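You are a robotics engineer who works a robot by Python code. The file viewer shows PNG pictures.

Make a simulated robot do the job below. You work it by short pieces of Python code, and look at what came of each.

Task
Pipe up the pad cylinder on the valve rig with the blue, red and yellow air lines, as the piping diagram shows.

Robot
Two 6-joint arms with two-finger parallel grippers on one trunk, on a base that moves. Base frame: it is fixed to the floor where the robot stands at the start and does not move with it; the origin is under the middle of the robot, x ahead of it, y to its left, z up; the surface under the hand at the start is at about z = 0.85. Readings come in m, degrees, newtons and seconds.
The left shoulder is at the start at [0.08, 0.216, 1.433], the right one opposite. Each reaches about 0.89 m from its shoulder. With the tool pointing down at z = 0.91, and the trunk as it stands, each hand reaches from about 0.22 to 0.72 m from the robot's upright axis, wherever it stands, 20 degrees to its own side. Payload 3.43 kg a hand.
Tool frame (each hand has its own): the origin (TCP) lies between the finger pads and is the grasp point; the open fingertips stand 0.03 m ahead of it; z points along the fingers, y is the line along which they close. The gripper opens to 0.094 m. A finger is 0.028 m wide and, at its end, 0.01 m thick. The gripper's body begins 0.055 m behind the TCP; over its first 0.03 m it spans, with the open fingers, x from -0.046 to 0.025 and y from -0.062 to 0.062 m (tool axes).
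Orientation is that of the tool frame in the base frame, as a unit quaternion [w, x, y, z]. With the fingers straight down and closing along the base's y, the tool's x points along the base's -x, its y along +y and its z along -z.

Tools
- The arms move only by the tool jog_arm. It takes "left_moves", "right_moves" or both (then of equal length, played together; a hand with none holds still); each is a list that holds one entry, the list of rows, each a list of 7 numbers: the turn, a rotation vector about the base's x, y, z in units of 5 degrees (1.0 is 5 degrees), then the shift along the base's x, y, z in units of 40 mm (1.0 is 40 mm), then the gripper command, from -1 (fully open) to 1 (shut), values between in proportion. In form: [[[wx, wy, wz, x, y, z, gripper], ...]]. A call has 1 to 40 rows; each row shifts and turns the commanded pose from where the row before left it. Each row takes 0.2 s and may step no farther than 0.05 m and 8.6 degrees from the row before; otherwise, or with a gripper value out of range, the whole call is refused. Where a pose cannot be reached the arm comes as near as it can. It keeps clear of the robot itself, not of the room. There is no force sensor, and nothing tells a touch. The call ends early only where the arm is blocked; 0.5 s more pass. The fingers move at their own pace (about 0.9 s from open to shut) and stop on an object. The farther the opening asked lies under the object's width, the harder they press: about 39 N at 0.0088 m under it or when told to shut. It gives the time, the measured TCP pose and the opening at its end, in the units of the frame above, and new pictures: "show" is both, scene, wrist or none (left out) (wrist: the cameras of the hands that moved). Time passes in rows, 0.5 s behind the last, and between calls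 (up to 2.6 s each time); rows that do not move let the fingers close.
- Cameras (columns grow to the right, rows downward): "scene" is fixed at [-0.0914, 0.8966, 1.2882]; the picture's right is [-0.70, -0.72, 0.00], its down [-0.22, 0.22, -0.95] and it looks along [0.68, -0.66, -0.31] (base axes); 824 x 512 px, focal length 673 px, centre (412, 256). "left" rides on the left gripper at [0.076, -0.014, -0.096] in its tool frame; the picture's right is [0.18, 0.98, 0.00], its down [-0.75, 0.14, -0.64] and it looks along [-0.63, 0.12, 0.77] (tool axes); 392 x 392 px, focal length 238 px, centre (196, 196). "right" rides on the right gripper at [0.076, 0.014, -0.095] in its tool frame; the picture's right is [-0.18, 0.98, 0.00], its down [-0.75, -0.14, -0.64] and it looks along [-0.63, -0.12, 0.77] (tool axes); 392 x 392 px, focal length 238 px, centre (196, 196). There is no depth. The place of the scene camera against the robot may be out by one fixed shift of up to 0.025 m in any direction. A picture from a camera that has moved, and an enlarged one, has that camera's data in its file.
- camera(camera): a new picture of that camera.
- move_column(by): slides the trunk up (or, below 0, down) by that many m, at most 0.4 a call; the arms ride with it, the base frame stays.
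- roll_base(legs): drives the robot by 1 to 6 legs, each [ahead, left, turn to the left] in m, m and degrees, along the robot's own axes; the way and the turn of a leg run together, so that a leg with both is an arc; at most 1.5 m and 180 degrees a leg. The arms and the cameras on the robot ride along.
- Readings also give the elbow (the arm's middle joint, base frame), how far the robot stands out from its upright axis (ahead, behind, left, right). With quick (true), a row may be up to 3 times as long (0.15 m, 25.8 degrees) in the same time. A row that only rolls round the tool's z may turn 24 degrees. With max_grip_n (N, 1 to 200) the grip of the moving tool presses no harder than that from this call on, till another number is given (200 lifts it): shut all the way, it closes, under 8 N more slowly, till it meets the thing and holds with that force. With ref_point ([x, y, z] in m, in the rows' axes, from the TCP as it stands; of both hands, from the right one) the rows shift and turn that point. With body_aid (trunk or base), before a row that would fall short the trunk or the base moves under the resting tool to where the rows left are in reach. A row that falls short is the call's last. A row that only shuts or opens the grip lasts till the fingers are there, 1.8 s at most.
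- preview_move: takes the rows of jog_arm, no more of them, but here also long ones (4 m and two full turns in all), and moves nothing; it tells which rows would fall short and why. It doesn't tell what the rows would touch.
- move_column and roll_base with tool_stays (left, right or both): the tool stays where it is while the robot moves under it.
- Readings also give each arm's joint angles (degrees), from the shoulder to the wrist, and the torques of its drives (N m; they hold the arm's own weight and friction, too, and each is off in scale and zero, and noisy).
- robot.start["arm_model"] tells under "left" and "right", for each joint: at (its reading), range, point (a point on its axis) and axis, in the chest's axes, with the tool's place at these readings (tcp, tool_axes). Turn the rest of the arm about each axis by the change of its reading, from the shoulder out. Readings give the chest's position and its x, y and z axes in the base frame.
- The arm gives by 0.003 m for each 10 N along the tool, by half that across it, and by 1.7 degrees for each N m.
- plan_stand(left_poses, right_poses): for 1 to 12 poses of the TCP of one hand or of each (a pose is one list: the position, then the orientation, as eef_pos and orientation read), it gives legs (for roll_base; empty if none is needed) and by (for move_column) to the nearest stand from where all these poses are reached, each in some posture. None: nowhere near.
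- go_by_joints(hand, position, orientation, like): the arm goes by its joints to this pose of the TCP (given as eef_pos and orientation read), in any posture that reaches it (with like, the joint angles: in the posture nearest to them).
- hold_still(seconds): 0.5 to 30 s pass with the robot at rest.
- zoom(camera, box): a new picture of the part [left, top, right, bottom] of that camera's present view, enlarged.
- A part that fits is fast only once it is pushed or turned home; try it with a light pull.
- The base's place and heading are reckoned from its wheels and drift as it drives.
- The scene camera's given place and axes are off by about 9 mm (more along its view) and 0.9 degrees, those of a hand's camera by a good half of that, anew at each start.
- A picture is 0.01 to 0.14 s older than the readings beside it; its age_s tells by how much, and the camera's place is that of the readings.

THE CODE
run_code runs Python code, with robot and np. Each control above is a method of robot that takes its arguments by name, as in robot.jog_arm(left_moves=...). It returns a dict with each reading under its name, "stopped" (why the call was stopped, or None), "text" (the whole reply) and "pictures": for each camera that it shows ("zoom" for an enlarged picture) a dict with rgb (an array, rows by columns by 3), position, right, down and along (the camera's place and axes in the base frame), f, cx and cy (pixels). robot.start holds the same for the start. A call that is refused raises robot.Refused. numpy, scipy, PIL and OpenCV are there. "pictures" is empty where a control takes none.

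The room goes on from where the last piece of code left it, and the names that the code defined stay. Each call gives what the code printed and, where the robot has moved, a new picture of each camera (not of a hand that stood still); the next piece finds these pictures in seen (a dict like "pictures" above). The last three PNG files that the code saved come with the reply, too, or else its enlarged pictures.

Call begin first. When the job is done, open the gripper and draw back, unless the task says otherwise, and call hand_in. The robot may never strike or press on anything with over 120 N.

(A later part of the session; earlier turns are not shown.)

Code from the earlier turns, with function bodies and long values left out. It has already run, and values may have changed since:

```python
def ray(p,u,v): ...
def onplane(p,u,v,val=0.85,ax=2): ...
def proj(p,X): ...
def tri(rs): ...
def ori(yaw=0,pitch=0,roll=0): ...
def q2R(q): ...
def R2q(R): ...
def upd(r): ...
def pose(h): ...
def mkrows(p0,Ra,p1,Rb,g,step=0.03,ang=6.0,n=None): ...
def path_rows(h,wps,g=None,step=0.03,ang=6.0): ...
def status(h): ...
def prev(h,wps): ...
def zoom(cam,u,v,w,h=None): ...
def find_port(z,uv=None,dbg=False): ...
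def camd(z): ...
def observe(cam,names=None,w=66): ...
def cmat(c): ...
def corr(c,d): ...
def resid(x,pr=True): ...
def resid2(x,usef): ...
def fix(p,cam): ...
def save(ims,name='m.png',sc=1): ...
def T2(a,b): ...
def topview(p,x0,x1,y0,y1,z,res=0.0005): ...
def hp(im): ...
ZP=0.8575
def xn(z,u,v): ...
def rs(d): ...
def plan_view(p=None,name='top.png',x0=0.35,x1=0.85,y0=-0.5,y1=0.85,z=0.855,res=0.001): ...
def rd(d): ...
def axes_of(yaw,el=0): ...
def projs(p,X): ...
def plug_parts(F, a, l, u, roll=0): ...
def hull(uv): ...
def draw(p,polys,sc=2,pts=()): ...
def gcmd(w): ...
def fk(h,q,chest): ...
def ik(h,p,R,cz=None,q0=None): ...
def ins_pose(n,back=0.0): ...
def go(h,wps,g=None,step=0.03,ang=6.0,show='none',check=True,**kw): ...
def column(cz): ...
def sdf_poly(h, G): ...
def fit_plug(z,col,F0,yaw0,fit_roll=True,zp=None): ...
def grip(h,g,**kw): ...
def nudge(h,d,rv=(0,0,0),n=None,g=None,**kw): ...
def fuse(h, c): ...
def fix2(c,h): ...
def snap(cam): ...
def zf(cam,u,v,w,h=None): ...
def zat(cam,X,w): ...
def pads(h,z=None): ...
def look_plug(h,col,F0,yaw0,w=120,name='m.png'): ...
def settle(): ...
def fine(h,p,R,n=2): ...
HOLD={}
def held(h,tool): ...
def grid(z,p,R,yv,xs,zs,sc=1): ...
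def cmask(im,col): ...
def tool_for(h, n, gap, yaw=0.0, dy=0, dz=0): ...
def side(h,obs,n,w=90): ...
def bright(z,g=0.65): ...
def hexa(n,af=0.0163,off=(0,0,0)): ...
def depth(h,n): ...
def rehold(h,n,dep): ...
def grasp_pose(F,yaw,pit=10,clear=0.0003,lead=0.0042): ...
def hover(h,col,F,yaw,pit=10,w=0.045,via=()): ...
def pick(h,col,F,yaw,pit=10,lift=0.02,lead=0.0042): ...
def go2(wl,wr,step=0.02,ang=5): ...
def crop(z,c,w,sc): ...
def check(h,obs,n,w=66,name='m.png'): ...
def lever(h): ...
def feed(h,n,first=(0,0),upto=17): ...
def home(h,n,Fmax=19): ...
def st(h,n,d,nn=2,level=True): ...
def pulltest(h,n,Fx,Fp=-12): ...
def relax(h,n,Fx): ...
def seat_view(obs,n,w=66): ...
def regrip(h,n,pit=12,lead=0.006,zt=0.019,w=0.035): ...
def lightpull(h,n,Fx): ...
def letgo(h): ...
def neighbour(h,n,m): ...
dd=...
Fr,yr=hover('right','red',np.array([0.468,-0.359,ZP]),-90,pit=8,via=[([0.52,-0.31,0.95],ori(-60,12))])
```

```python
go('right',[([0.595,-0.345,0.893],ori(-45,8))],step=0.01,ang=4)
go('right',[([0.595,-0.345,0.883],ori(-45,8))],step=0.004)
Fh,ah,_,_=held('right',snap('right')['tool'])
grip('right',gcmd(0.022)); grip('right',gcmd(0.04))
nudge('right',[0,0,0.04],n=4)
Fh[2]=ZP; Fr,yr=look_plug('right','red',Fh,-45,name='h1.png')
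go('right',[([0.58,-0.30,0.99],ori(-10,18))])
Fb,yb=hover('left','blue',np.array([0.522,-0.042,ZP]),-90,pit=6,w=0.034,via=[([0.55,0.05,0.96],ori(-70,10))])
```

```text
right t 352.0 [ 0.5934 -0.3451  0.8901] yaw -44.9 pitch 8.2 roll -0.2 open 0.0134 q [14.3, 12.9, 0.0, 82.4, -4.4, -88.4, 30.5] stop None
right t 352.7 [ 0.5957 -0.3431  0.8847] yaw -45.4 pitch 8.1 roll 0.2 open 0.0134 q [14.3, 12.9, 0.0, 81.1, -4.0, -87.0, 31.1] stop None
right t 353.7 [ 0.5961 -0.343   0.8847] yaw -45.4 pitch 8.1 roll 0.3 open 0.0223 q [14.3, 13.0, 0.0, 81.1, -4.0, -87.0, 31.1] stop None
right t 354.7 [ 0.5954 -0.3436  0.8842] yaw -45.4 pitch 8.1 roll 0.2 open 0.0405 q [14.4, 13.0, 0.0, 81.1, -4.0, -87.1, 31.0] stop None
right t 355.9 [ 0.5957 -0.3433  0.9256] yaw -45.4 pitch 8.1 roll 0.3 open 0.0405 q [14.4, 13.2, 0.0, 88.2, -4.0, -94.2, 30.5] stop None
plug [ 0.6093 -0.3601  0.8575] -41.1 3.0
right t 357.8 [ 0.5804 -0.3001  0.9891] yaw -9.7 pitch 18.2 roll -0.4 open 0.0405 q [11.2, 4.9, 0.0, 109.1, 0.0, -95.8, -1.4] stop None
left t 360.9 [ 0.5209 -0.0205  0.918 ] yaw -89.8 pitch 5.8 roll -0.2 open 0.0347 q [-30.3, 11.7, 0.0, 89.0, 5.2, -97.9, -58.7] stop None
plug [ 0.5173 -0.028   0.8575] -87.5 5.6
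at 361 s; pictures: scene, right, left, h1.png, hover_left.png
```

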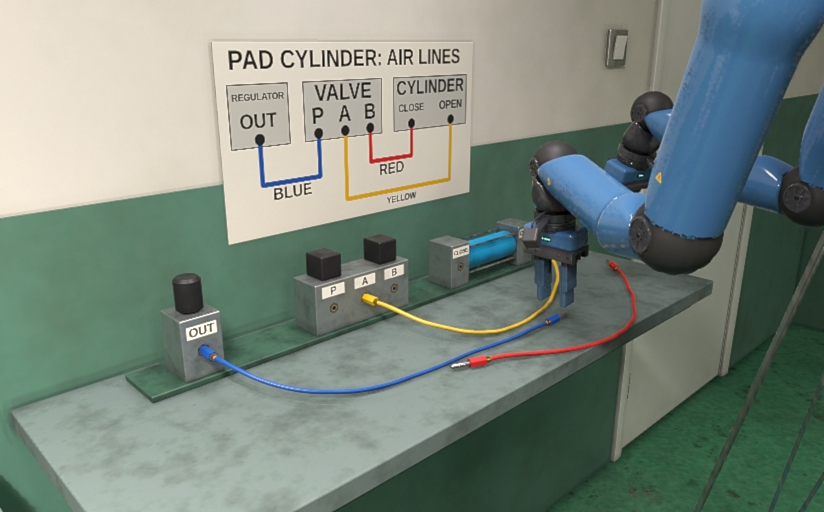

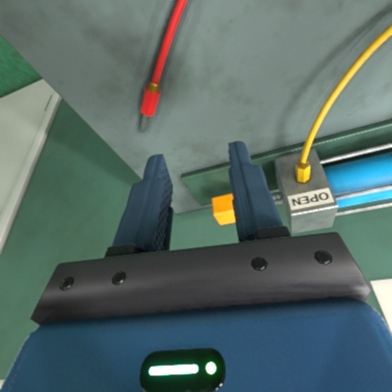

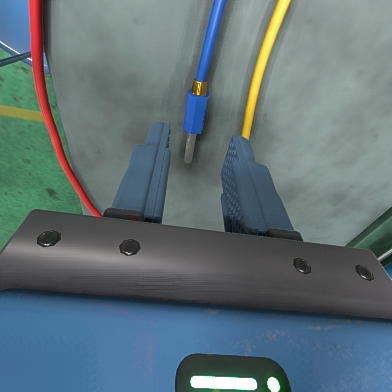

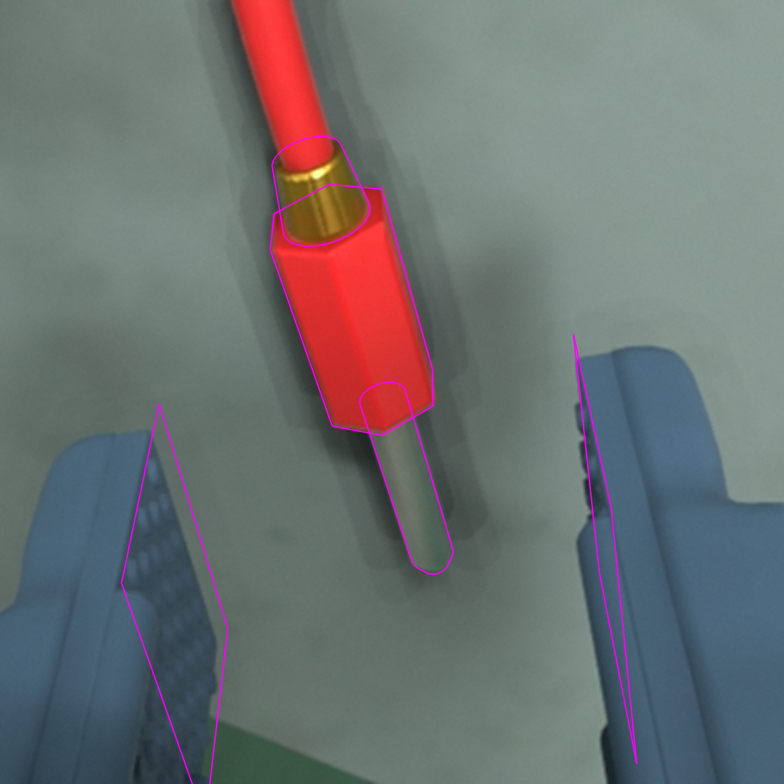

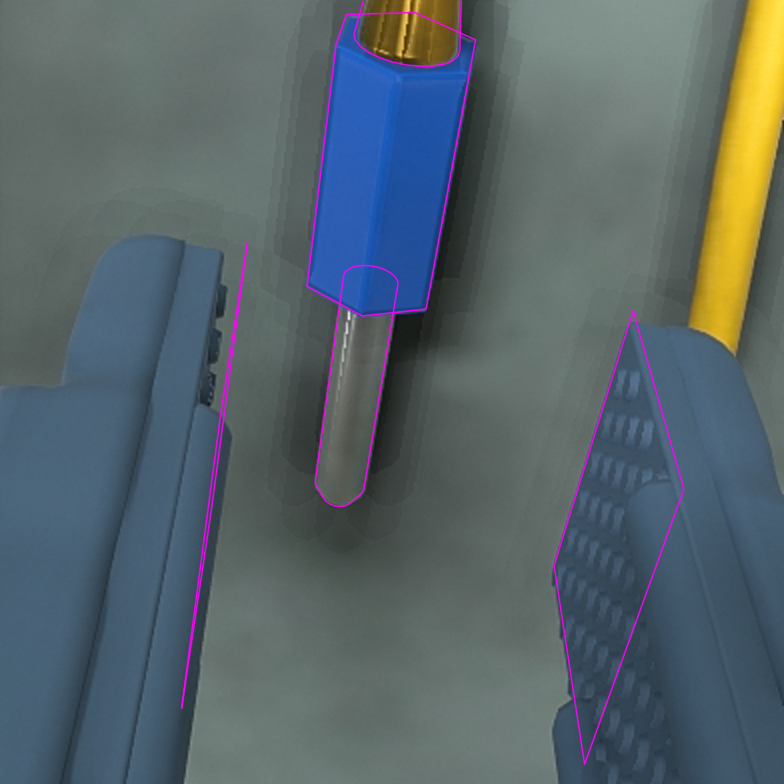

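```python
grip('left',gcmd(0.027))
pick('left','blue',Fb,yb,pit=6,lift=0.03,lead=0.0038)
plan_view()
```

```text
left t 361.6 [ 0.5219 -0.0204  0.9201] yaw -89.8 pitch 5.9 roll -0.1 open 0.0266 q [-30.1, 11.8, 0.0, 89.0, 5.2, -98.0, -58.8] stop None
left t 362.6 [ 0.5175 -0.0081  0.8837] yaw -87.6 pitch 6.1 roll -0.0 open 0.0266 q [-29.0, 9.7, 0.0, 85.6, 5.2, -92.0, -58.3] stop None
fine [0.2 0.4 0.1] [ 0.14  0.02 -0.04]
left t 363.5 [ 0.5186 -0.008   0.8843] yaw -87.6 pitch 6.1 roll -0.0 open 0.0266 q [-28.9, 9.8, 0.0, 85.5, 5.2, -92.0, -58.4] stop None
fine [-0.9  0.  -2.8] [ 0.09 -0.03 -0.08]
left t 364.2 [ 0.517  -0.0078  0.8816] yaw -87.6 pitch 6.2 roll 0.0 open 0.0266 q [-29.0, 9.7, 0.0, 85.2, 5.2, -91.6, -58.3] stop None
before closing: off target mm [-0.1 -0.3  0.5] F [ 0.5174 -0.0286  0.8575] -87.7194851981164 roll 3.3335016100167207
HOLD (array([-0.0178, -0.001 ,  0.0272]), array([-0.9943,  0.    ,  0.1068]))
left t 365.7 [ 0.5173 -0.0081  0.8813] yaw -87.6 pitch 6.1 roll -0.0 open 0.0132 q [-29.0, 9.8, 0.0, 85.0, 5.2, -91.5, -58.3] stop None
left t 366.8 [ 0.5175 -0.0072  0.9118] yaw -87.6 pitch 6.1 roll -0.0 open 0.0132 q [-28.9, 9.7, 0.0, 90.5, 5.2, -96.9, -57.9] stop None
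at 367 s; pictures: scene, left, m.png, top.png
```

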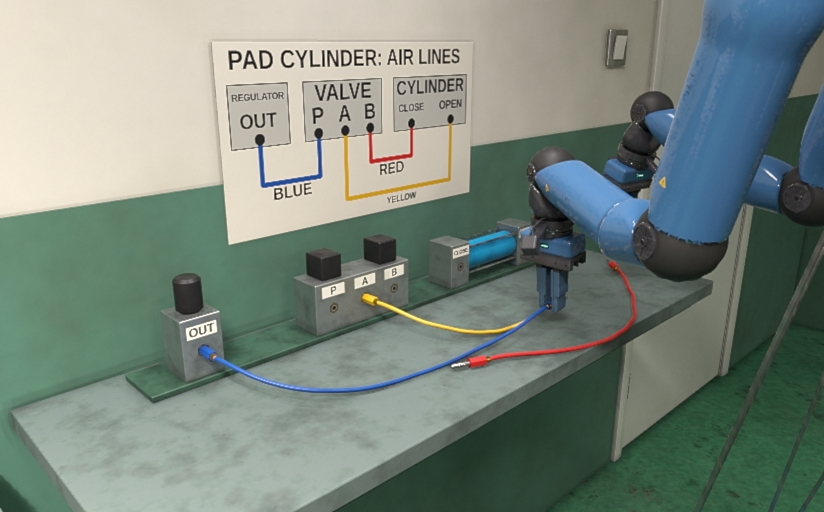

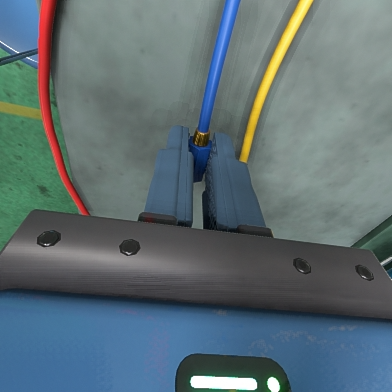

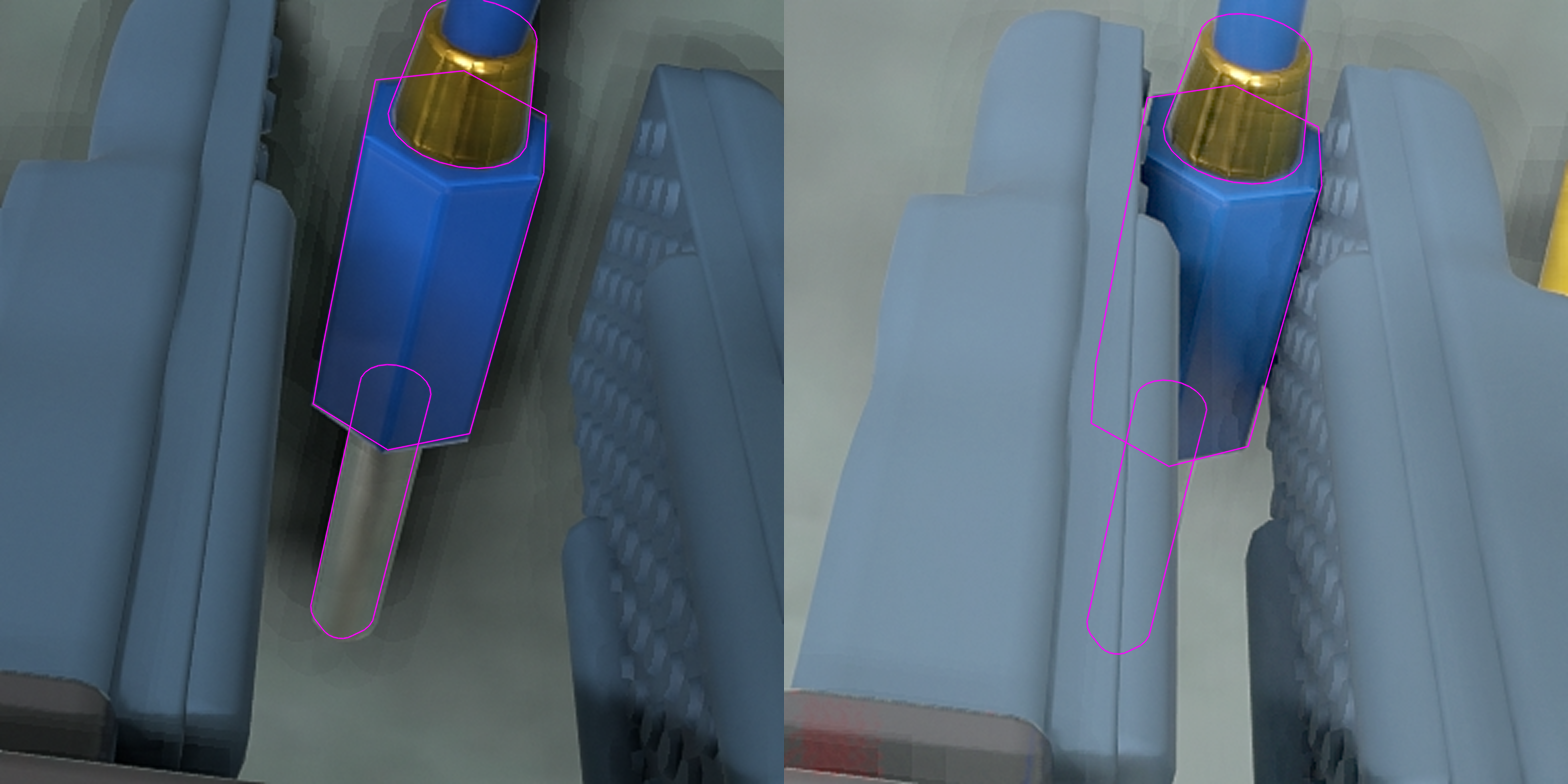

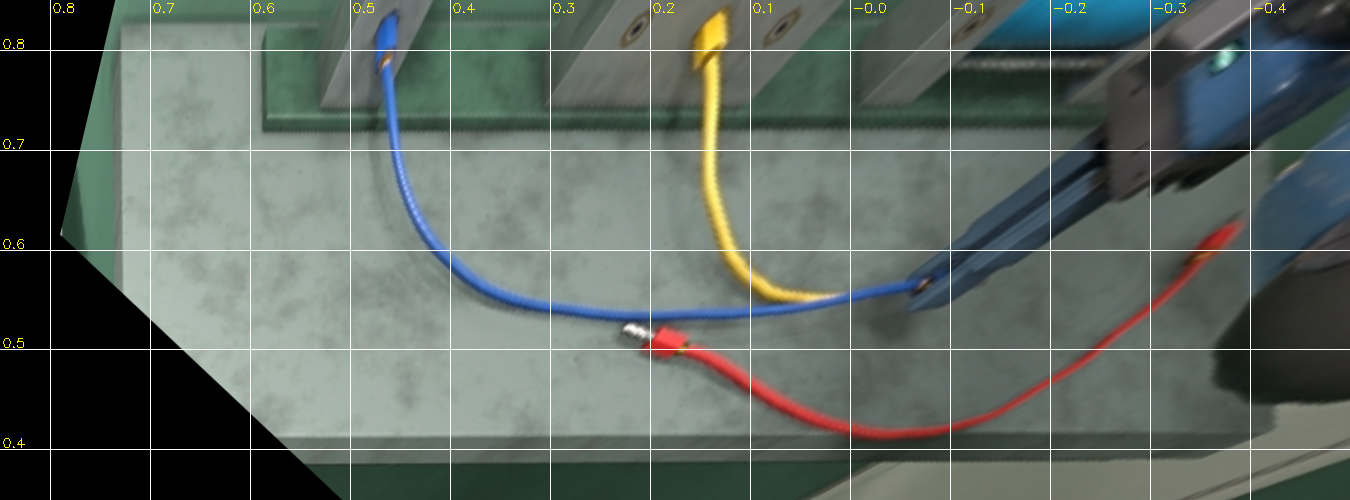

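```python
p,R=tool_for('left','P',0.012); print(p)
go('left',[([0.55,0.01,0.965],ori(-78,6)),([0.62,0.06,0.995],ori(-60,6)),([0.665,0.14,1.0],ori(-38,6))],step=0.015,ang=4)
plan_view(name='t1.png')
go('left',[([0.67,0.22,1.0],ori(-15,6)),([p[0],p[1],0.99],R)],step=0.015,ang=4)
plan_view(name='t2.png')
```

```text
[0.6682 0.2822 0.9261]
left t 371.1 [0.6668 0.1391 1.    ] yaw -38.2 pitch 5.9 roll 0.5 open 0.0132 q [-7.4, 25.5, 0.0, 83.7, 2.8, -103.9, -30.0] stop None
left t 373.7 [0.6653 0.282  0.9899] yaw -0.0 pitch 6.2 roll -0.5 open 0.0133 q [7.8, 24.2, 0.0, 83.7, 1.3, -101.9, -7.6] stop None
at 374 s; pictures: scene, left, t1.png, t2.png
```

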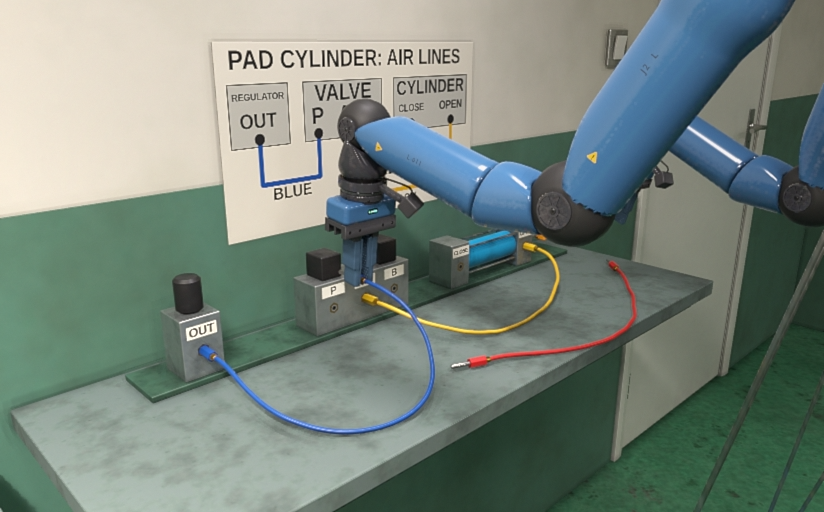

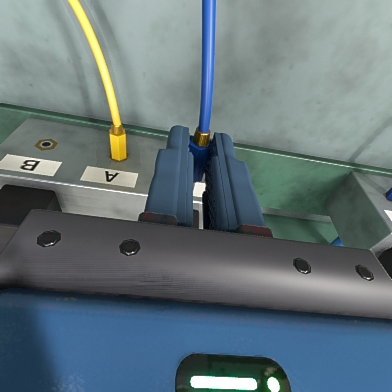

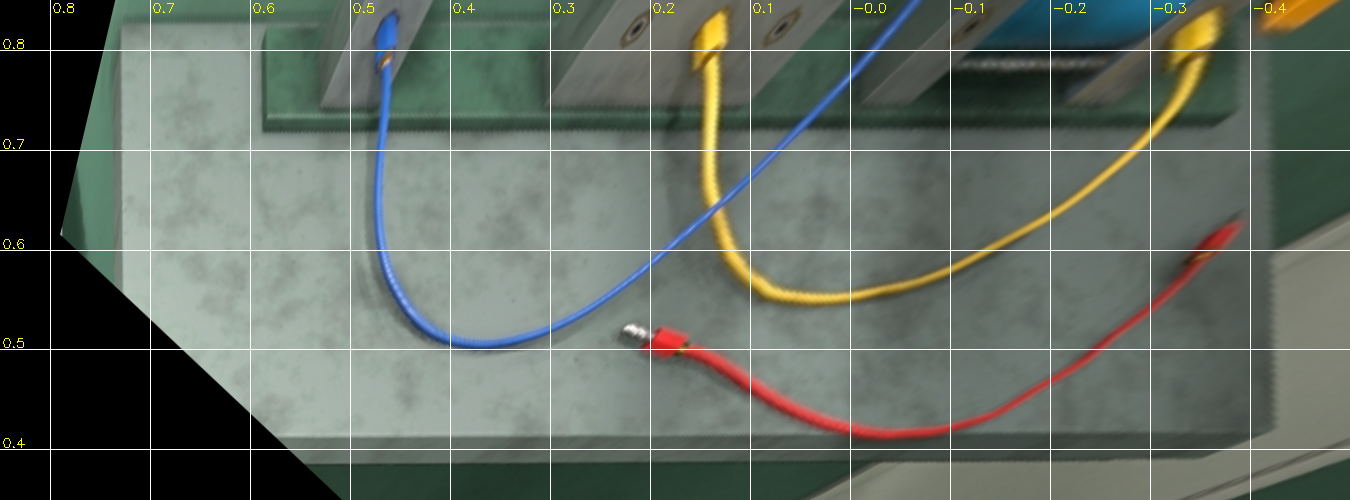

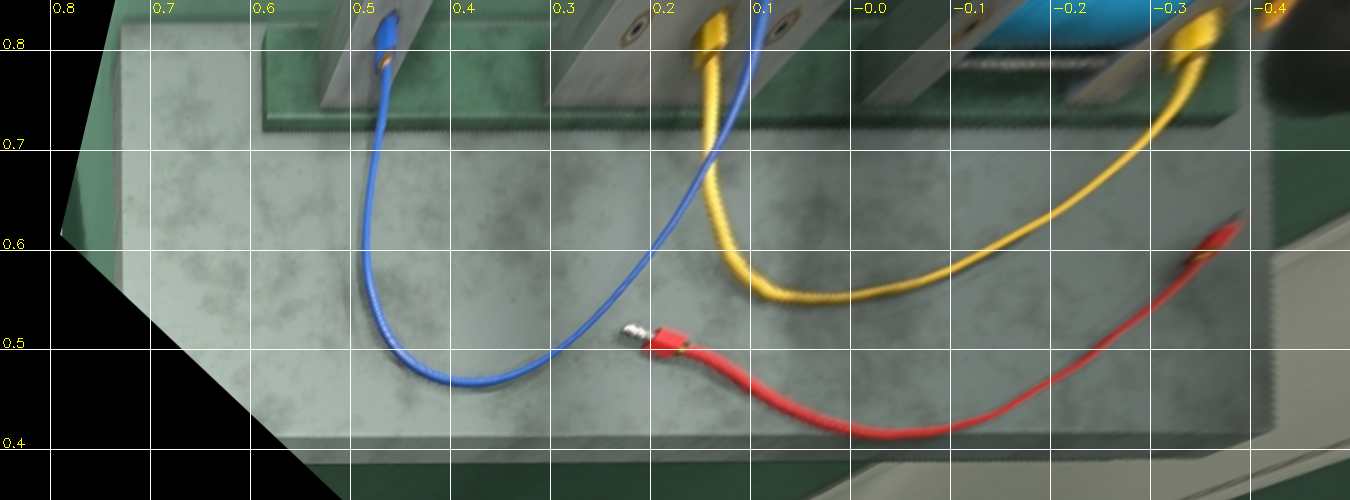

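```python
go('left',[(p,R)],step=0.012)
p,R=tool_for('left','P',0.004); fine('left',p,R); settle()
zs,zo,tool=check('left','scene','P',name='c15.png')
```

```text
left t 375.3 [0.669  0.2807 0.9255] yaw 0.1 pitch 6.0 roll 0.1 open 0.0132 q [7.4, 24.0, 0.0, 72.7, 0.7, -90.7, -7.3] stop None
fine [6.6 1.3 0.2] [-0.08 -0.22 -0.14]
left t 376.2 [0.676  0.2822 0.9266] yaw 0.1 pitch 6.0 roll 0.1 open 0.0132 q [7.5, 25.2, 0.0, 70.7, 0.7, -90.0, -7.4] stop None
model tip - port (mm) [-4.3  0.5  0.7] axis [ 1.      0.0024 -0.0022]
at 377 s; pictures: scene, left, c15.png
```

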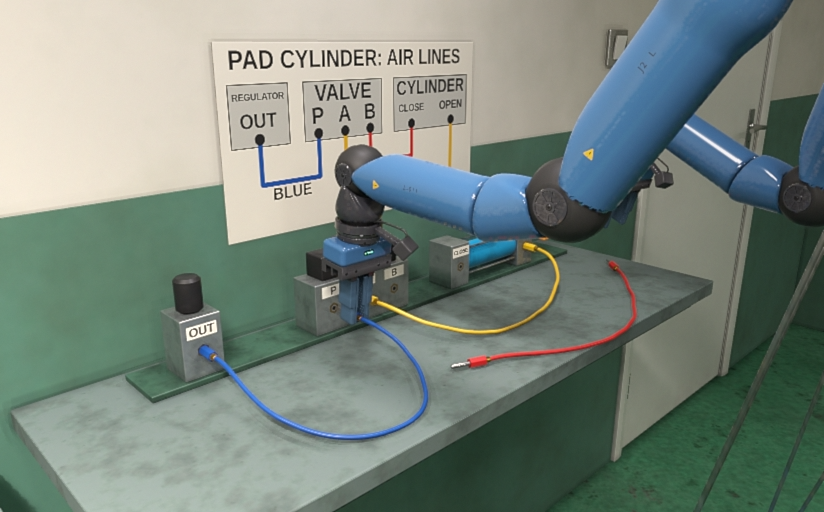

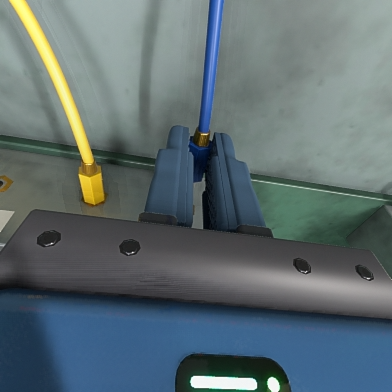

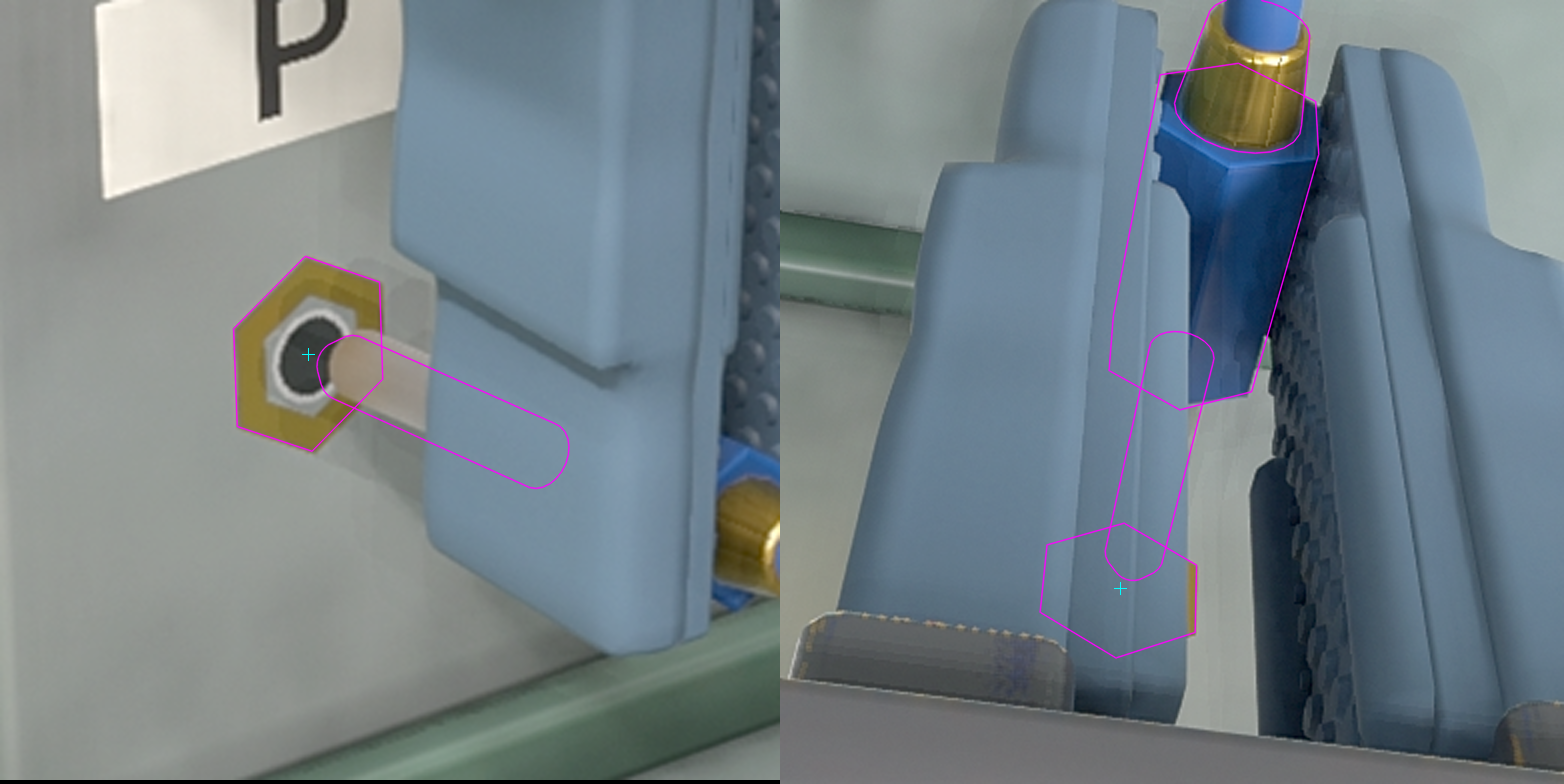

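```python
HOLD['left']=(HOLD['left'][0]+np.array([0.0008,0,-0.0008]),HOLD['left'][1])
nudge('left',[0.0015,-0.0003,-0.0013],n=2); settle()
zs,zo,tool=check('left','scene','P',name='c16.png')
```

```text
left t 377.3 [0.6776 0.2822 0.9251] yaw 0.1 pitch 6.0 roll 0.1 open 0.0132 q [7.4, 25.4, 0.0, 70.1, 0.6, -89.5, -7.3] stop None
model tip - port (mm) [-4.2  0.1 -0.3] axis [ 1.      0.0026 -0.0028]
at 378 s; pictures: scene, c16.png
```

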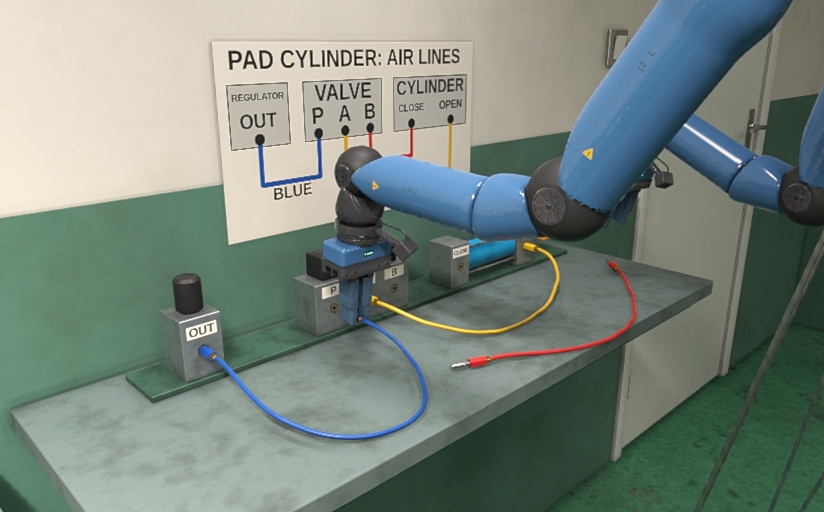

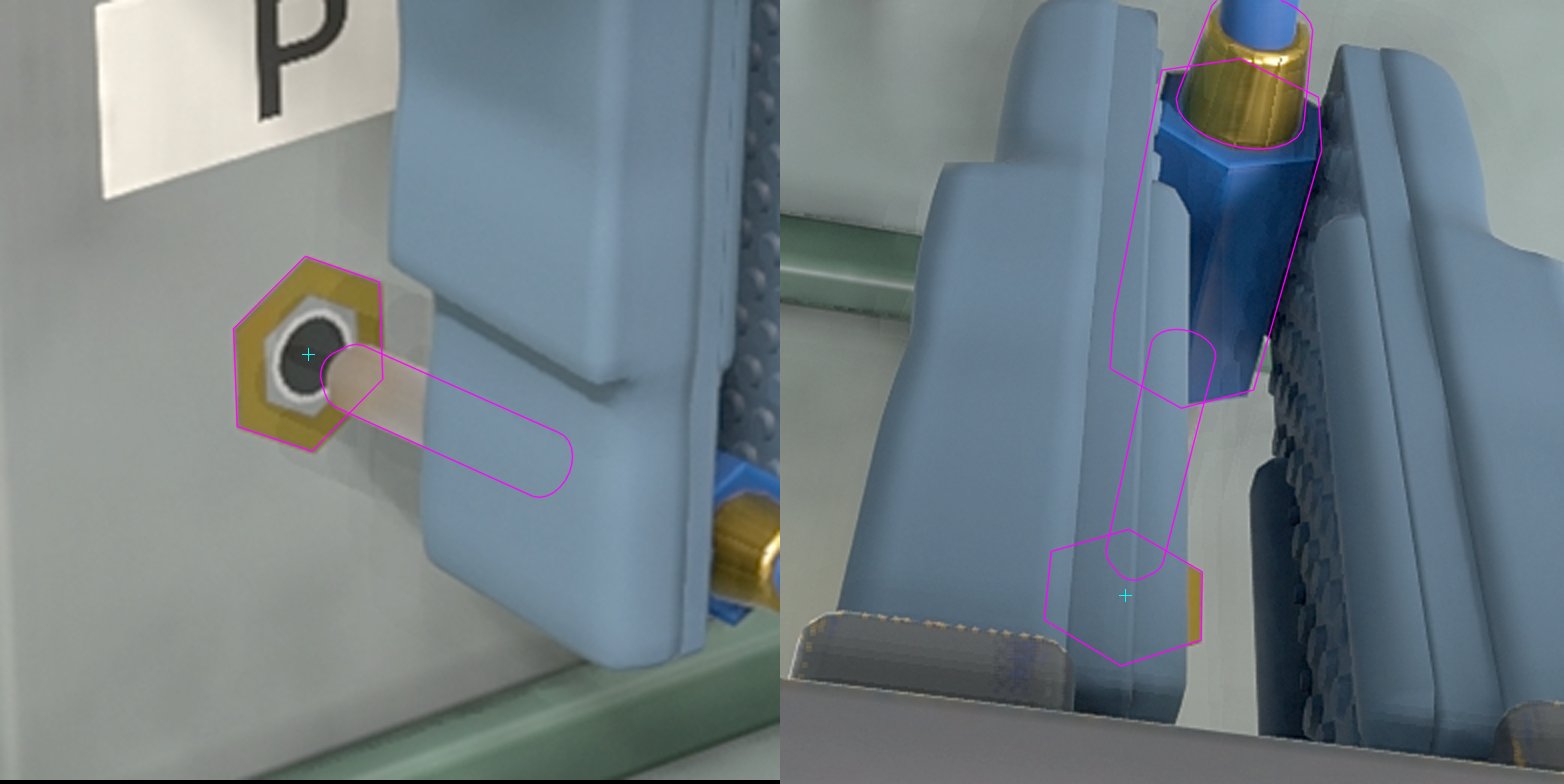

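```python
dd,Fx=feed('left','P',(0.0,0.0))
if dd[0]>15:
    dd,Fx=home('left','P',18)
    im0,im1=lightpull('left','P',Fx)
    save([im0,im1],'c17.png',1.5)
else: zs,zo,tool=check('left','scene','P',name='c17.png')
```

```text
lever 0.2263711834585669
  step [5. 0. 0.] depth [ 0.4 -0.1 -0.9] el -0.1 tq 13.08 0.1 0.02 F~ -0.2 open 0.0132 None
  step [4. 0. 0.] depth [ 4.3 -0.1 -0. ] el -0.2 tq 14.3 0.06 0.16 F~ 0.4 open 0.0132 None
  step [4. 0. 0.] depth [ 8.4  0.5 -0. ] el -0.2 tq 14.03 -0.04 0.28 F~ 0.9 open 0.0132 None
  step [4. 0. 0.] depth [11.1 -0.1 -0.7] el -0.3 tq 15.58 0.07 0.67 F~ 2.6 open 0.0132 None
  step [4. 0. 0.] depth [14.9  0.6 -0.4] el -0.0 tq 16.06 0.18 0.91 F~ 3.7 open 0.0132 None
  step [4. 0. 0.] depth [17.6  0.4  0.4] el -0.0 tq 16.7 0.07 1.03 F~ 4.2 open 0.0132 None
  step [3. 0. 0.] depth [18.7  0.6  0.4] el -0.1 tq 17.89 0.26 1.79 F~ 7.6 open 0.0132 None
  step [3. 0. 0.] depth [19.5 -0.9 -1.2] el -0.5 tq 20.76 0.2 2.67 F~ 11.5 open 0.0132 None
  step [3. 0. 0.] depth [24.8 -0.5 -0.5] el -0.2 tq 18.15 0.32 2.11 F~ 9.0 open 0.0132 None
  step [3. 0. 0.] depth [26.8  0.4 -0.4] el -0.1 tq 18.37 0.34 2.11 F~ 9.0 open 0.0132 None
  step [3. 0. 0.] depth [30.   0.5 -1.5] el -0.1 tq 18.97 0.43 2.16 F~ 9.2 open 0.0132 None
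  step [3. 0. 0.] depth [30.7  1.1 -1.3] el -0.2 tq 20.6 0.5 3.05 F~ 13.1 open 0.0132 None
  step [3. 0. 0.] depth [30.7  0.5 -1.4] el -0.4 tq 22.57 0.61 4.17 F~ 18.1 open 0.0132 None
  step [-6.  0.  0.] depth [30.6  1.  -0.7] el 0.2 tq 19.08 0.47 2.22 F~ 9.5 open 0.0132 None
  step [-5.2  0.   0. ] depth [30.6  0.8 -1.4] el 0.6 tq 16.06 0.31 0.61 F~ 2.4 open 0.0132 None
  step [-1.5  0.   0. ] depth [30.6 -0.4 -1.5] el 0.5 tq 16.1 -0.03 -0.11 F~ -0.8 open 0.0132 None
  step [-1.5  0.   0. ] depth [30.7  0.9 -1.1] el 0.5 tq 13.78 0.0 -0.74 F~ -3.6 open 0.0132 None
  step [-1.5  0.   0. ] depth [30.3  0.2 -1. ] el 0.2 tq 12.99 0.21 -1.41 F~ -6.5 open 0.0132 None
light pull -6.5 N: depth 30.7 -> 30.3
  step [10.  0.  0.] depth [30.7  0.7 -1.8] el -0.7 tq 19.29 0.45 1.75 F~ 7.4 open 0.0132 None
  step [3. 0. 0.] depth [30.2  0.5 -1.7] el -0.4 tq 22.17 0.73 3.14 F~ 13.5 open 0.0132 None
  step [3. 0. 0.] depth [30.4 -0.  -1.8] el -0.6 tq 23.4 0.93 4.19 F~ 18.1 open 0.0132 None
  step [-6.  0.  0.] depth [30.6  0.4 -1.4] el 0.0 tq 20.42 0.49 2.62 F~ 11.3 open 0.0132 None
  step [-6.  0.  0.] depth [30.2  0.2 -1.6] el 0.5 tq 14.98 0.38 -0.01 F~ -0.4 open 0.0132 None
at 396 s; pictures: scene, left, c17.png
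```

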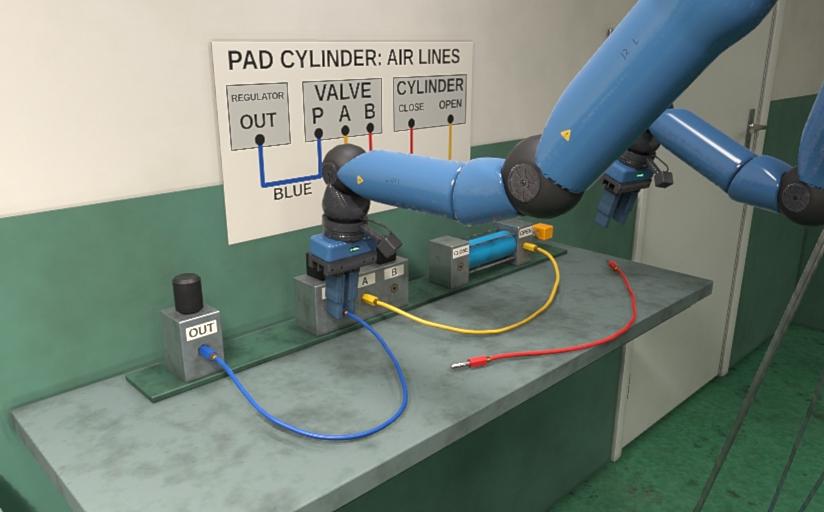

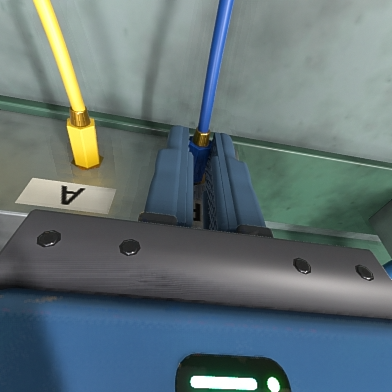

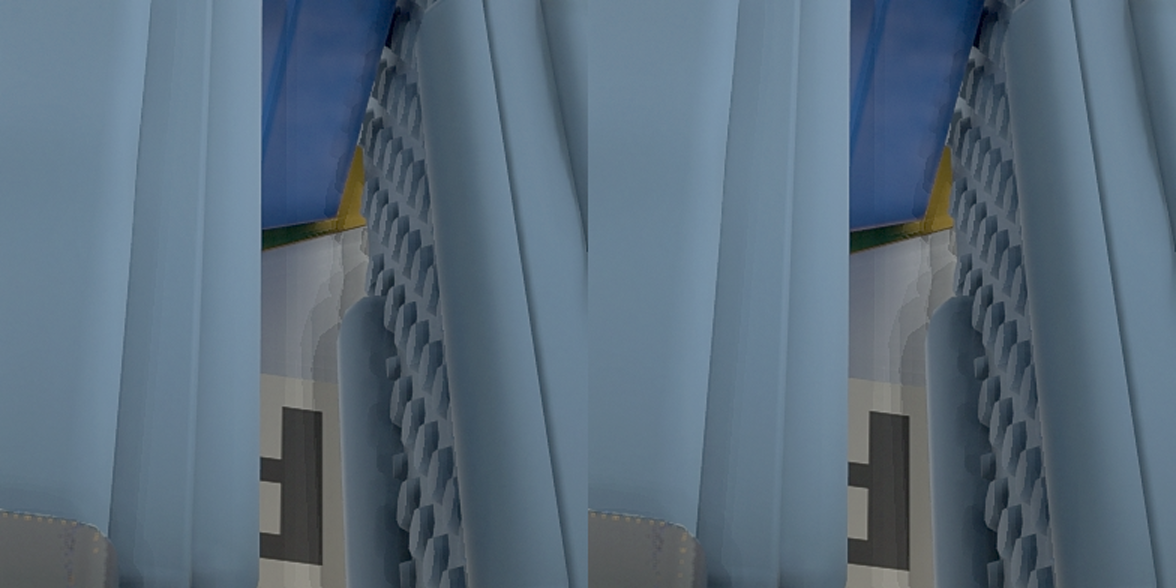

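```python
letgo('left')
save([seat_view('scene','P'),seat_view('left','P')],'c18.png')
F0=np.array([0.512,0.198,ZP])
go('left',[([0.58,0.22,0.98],ori(20,10))])
Fl,yl=hover('left','red',F0,72,pit=6,w=0.04,via=[([0.52,0.19,0.95],ori(60,8))])
```

```text
left t 397.3 [0.709  0.2825 0.9258] yaw -0.4 pitch 7.1 roll -0.1 open 0.0353 q [7.1, 31.1, 0.0, 60.7, 1.1, -84.8, -7.4] stop None
left t 398.3 [0.7037 0.2815 0.9461] yaw -0.4 pitch 7.1 roll -0.1 open 0.0353 q [7.2, 29.5, 0.0, 67.1, 1.1, -89.6, -7.4] stop None
left t 399.7 [0.6727 0.2823 0.9892] yaw -0.4 pitch 7.1 roll -0.1 open 0.0353 q [7.8, 24.9, 0.0, 82.7, 1.2, -100.4, -7.8] stop None
left t 401.0 [0.5805 0.2194 0.9805] yaw 20.5 pitch 10.1 roll 0.4 open 0.0353 q [-1.6, 8.2, 0.0, 104.5, -4.3, -103.4, 20.7] stop None
left t 403.4 [0.506  0.1778 0.9172] yaw 71.6 pitch 6.2 roll -0.1 open 0.0403 q [-9.5, -0.3, 0.0, 103.6, -6.1, -102.3, 79.8] stop None
plug [0.5088 0.2082 0.8575] 69.3 -1.8
at 403 s; pictures: scene, left, c18.png, hover_left.png
```

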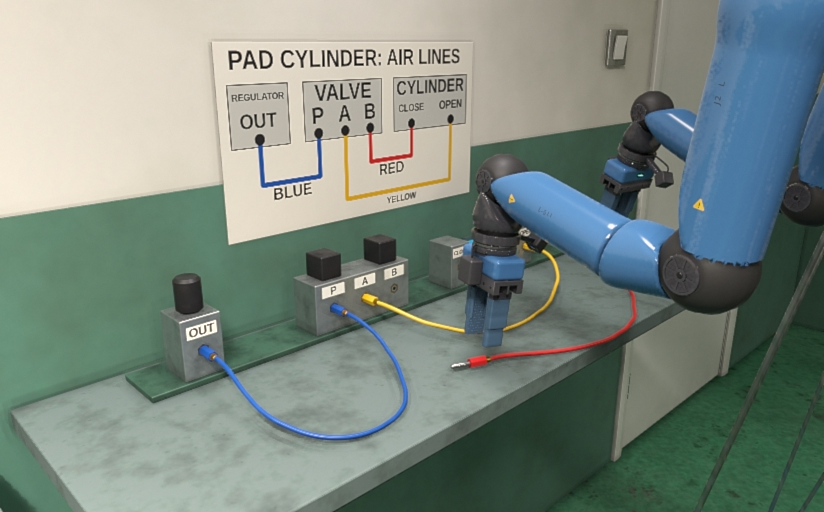

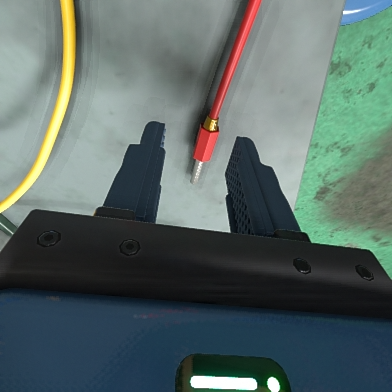

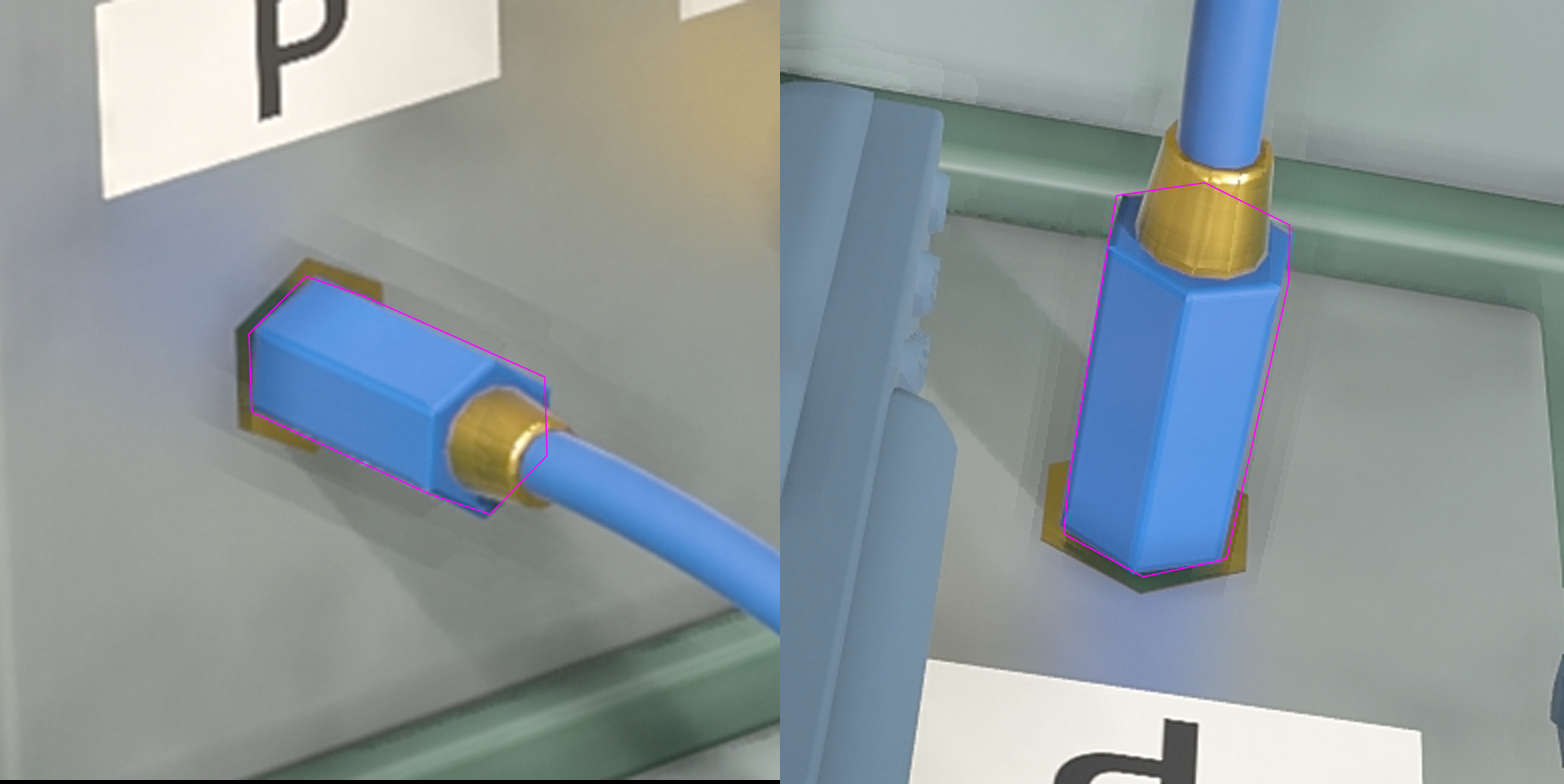

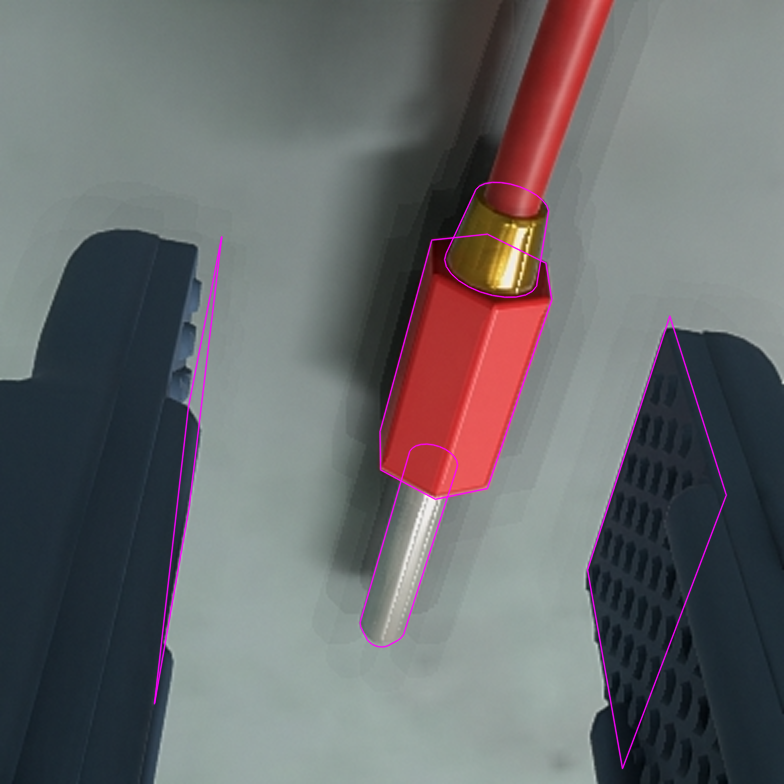

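```python
pick('left','red',Fl,yl,pit=6,lift=0.02,lead=0.0038)
p,R=tool_for('left','B',0.012); print(p)
go('left',[([0.54,0.205,0.945],ori(55,6)),([0.61,0.20,0.96],ori(30,6)),([0.66,0.165,0.96],ori(8,6)),([p[0],p[1],0.95],R),(p,R)],step=0.012,ang=4)
p,R=tool_for('left','B',0.004); fine('left',p,R); settle()
zs,zo,tool=check('left','scene','B',name='c19.png')
plan_view()
```

```text
left t 404.4 [0.5005 0.1872 0.8883] yaw 69.3 pitch 5.7 roll -0.2 open 0.0403 q [-7.9, -1.8, 0.0, 100.0, -5.7, -96.6, 76.5] stop None
fine [-0.8  1.3 -3.9] [ 0.25  0.07 -0.11]
left t 405.0 [0.4998 0.1899 0.8836] yaw 69.4 pitch 5.7 roll -0.2 open 0.0403 q [-7.6, -2.2, 0.0, 99.5, -5.7, -95.8, 76.4] stop None
fine [ 1.2 -0.7 -1.1] [ 0.25  0.1  -0.04]
left t 405.7 [0.5005 0.1888 0.8823] yaw 69.4 pitch 6.1 roll 0.2 open 0.0403 q [-7.8, -1.6, 0.0, 98.9, -6.1, -96.1, 76.5] stop None
before closing: off target mm [0.6 0.1 0.8] F [0.5083 0.2084 0.8575] 69.28469066006295 roll -1.740330847610561
HOLD (array([-0.0177, -0.001 ,  0.0274]), array([-0.9943,  0.    ,  0.1064]))
left t 407.2 [0.5005 0.1888 0.882 ] yaw 69.4 pitch 6.1 roll 0.2 open 0.0133 q [-7.8, -1.6, 0.0, 98.8, -6.0, -96.1, 76.5] stop None
left t 408.1 [0.5006 0.1906 0.9013] yaw 69.4 pitch 6.1 roll 0.2 open 0.0133 q [-7.8, -1.6, 0.0, 102.4, -6.1, -99.7, 76.1] stop None
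[0.6687 0.1525 0.9265]
left t 413.2 [0.6684 0.1509 0.9273] yaw 0.2 pitch 6.1 roll -0.0 open 0.0133 q [-7.4, 23.7, 0.0, 73.3, -0.9, -90.8, 7.5] stop None
fine [ 8.2  1.5 -0.8] [-0.06  0.03 -0.22]
left t 414.3 [0.6773 0.1529 0.9263] yaw -0.3 pitch 6.1 roll 0.1 open 0.0133 q [-7.1, 25.2, 0.0, 70.8, -0.8, -89.9, 6.7] stop None
model tip - port (mm) [-4.3  0.9  0.3] axis [ 1.     -0.004   0.0015]
at 415 s; pictures: scene, left, m.png, c19.png, top.png
```

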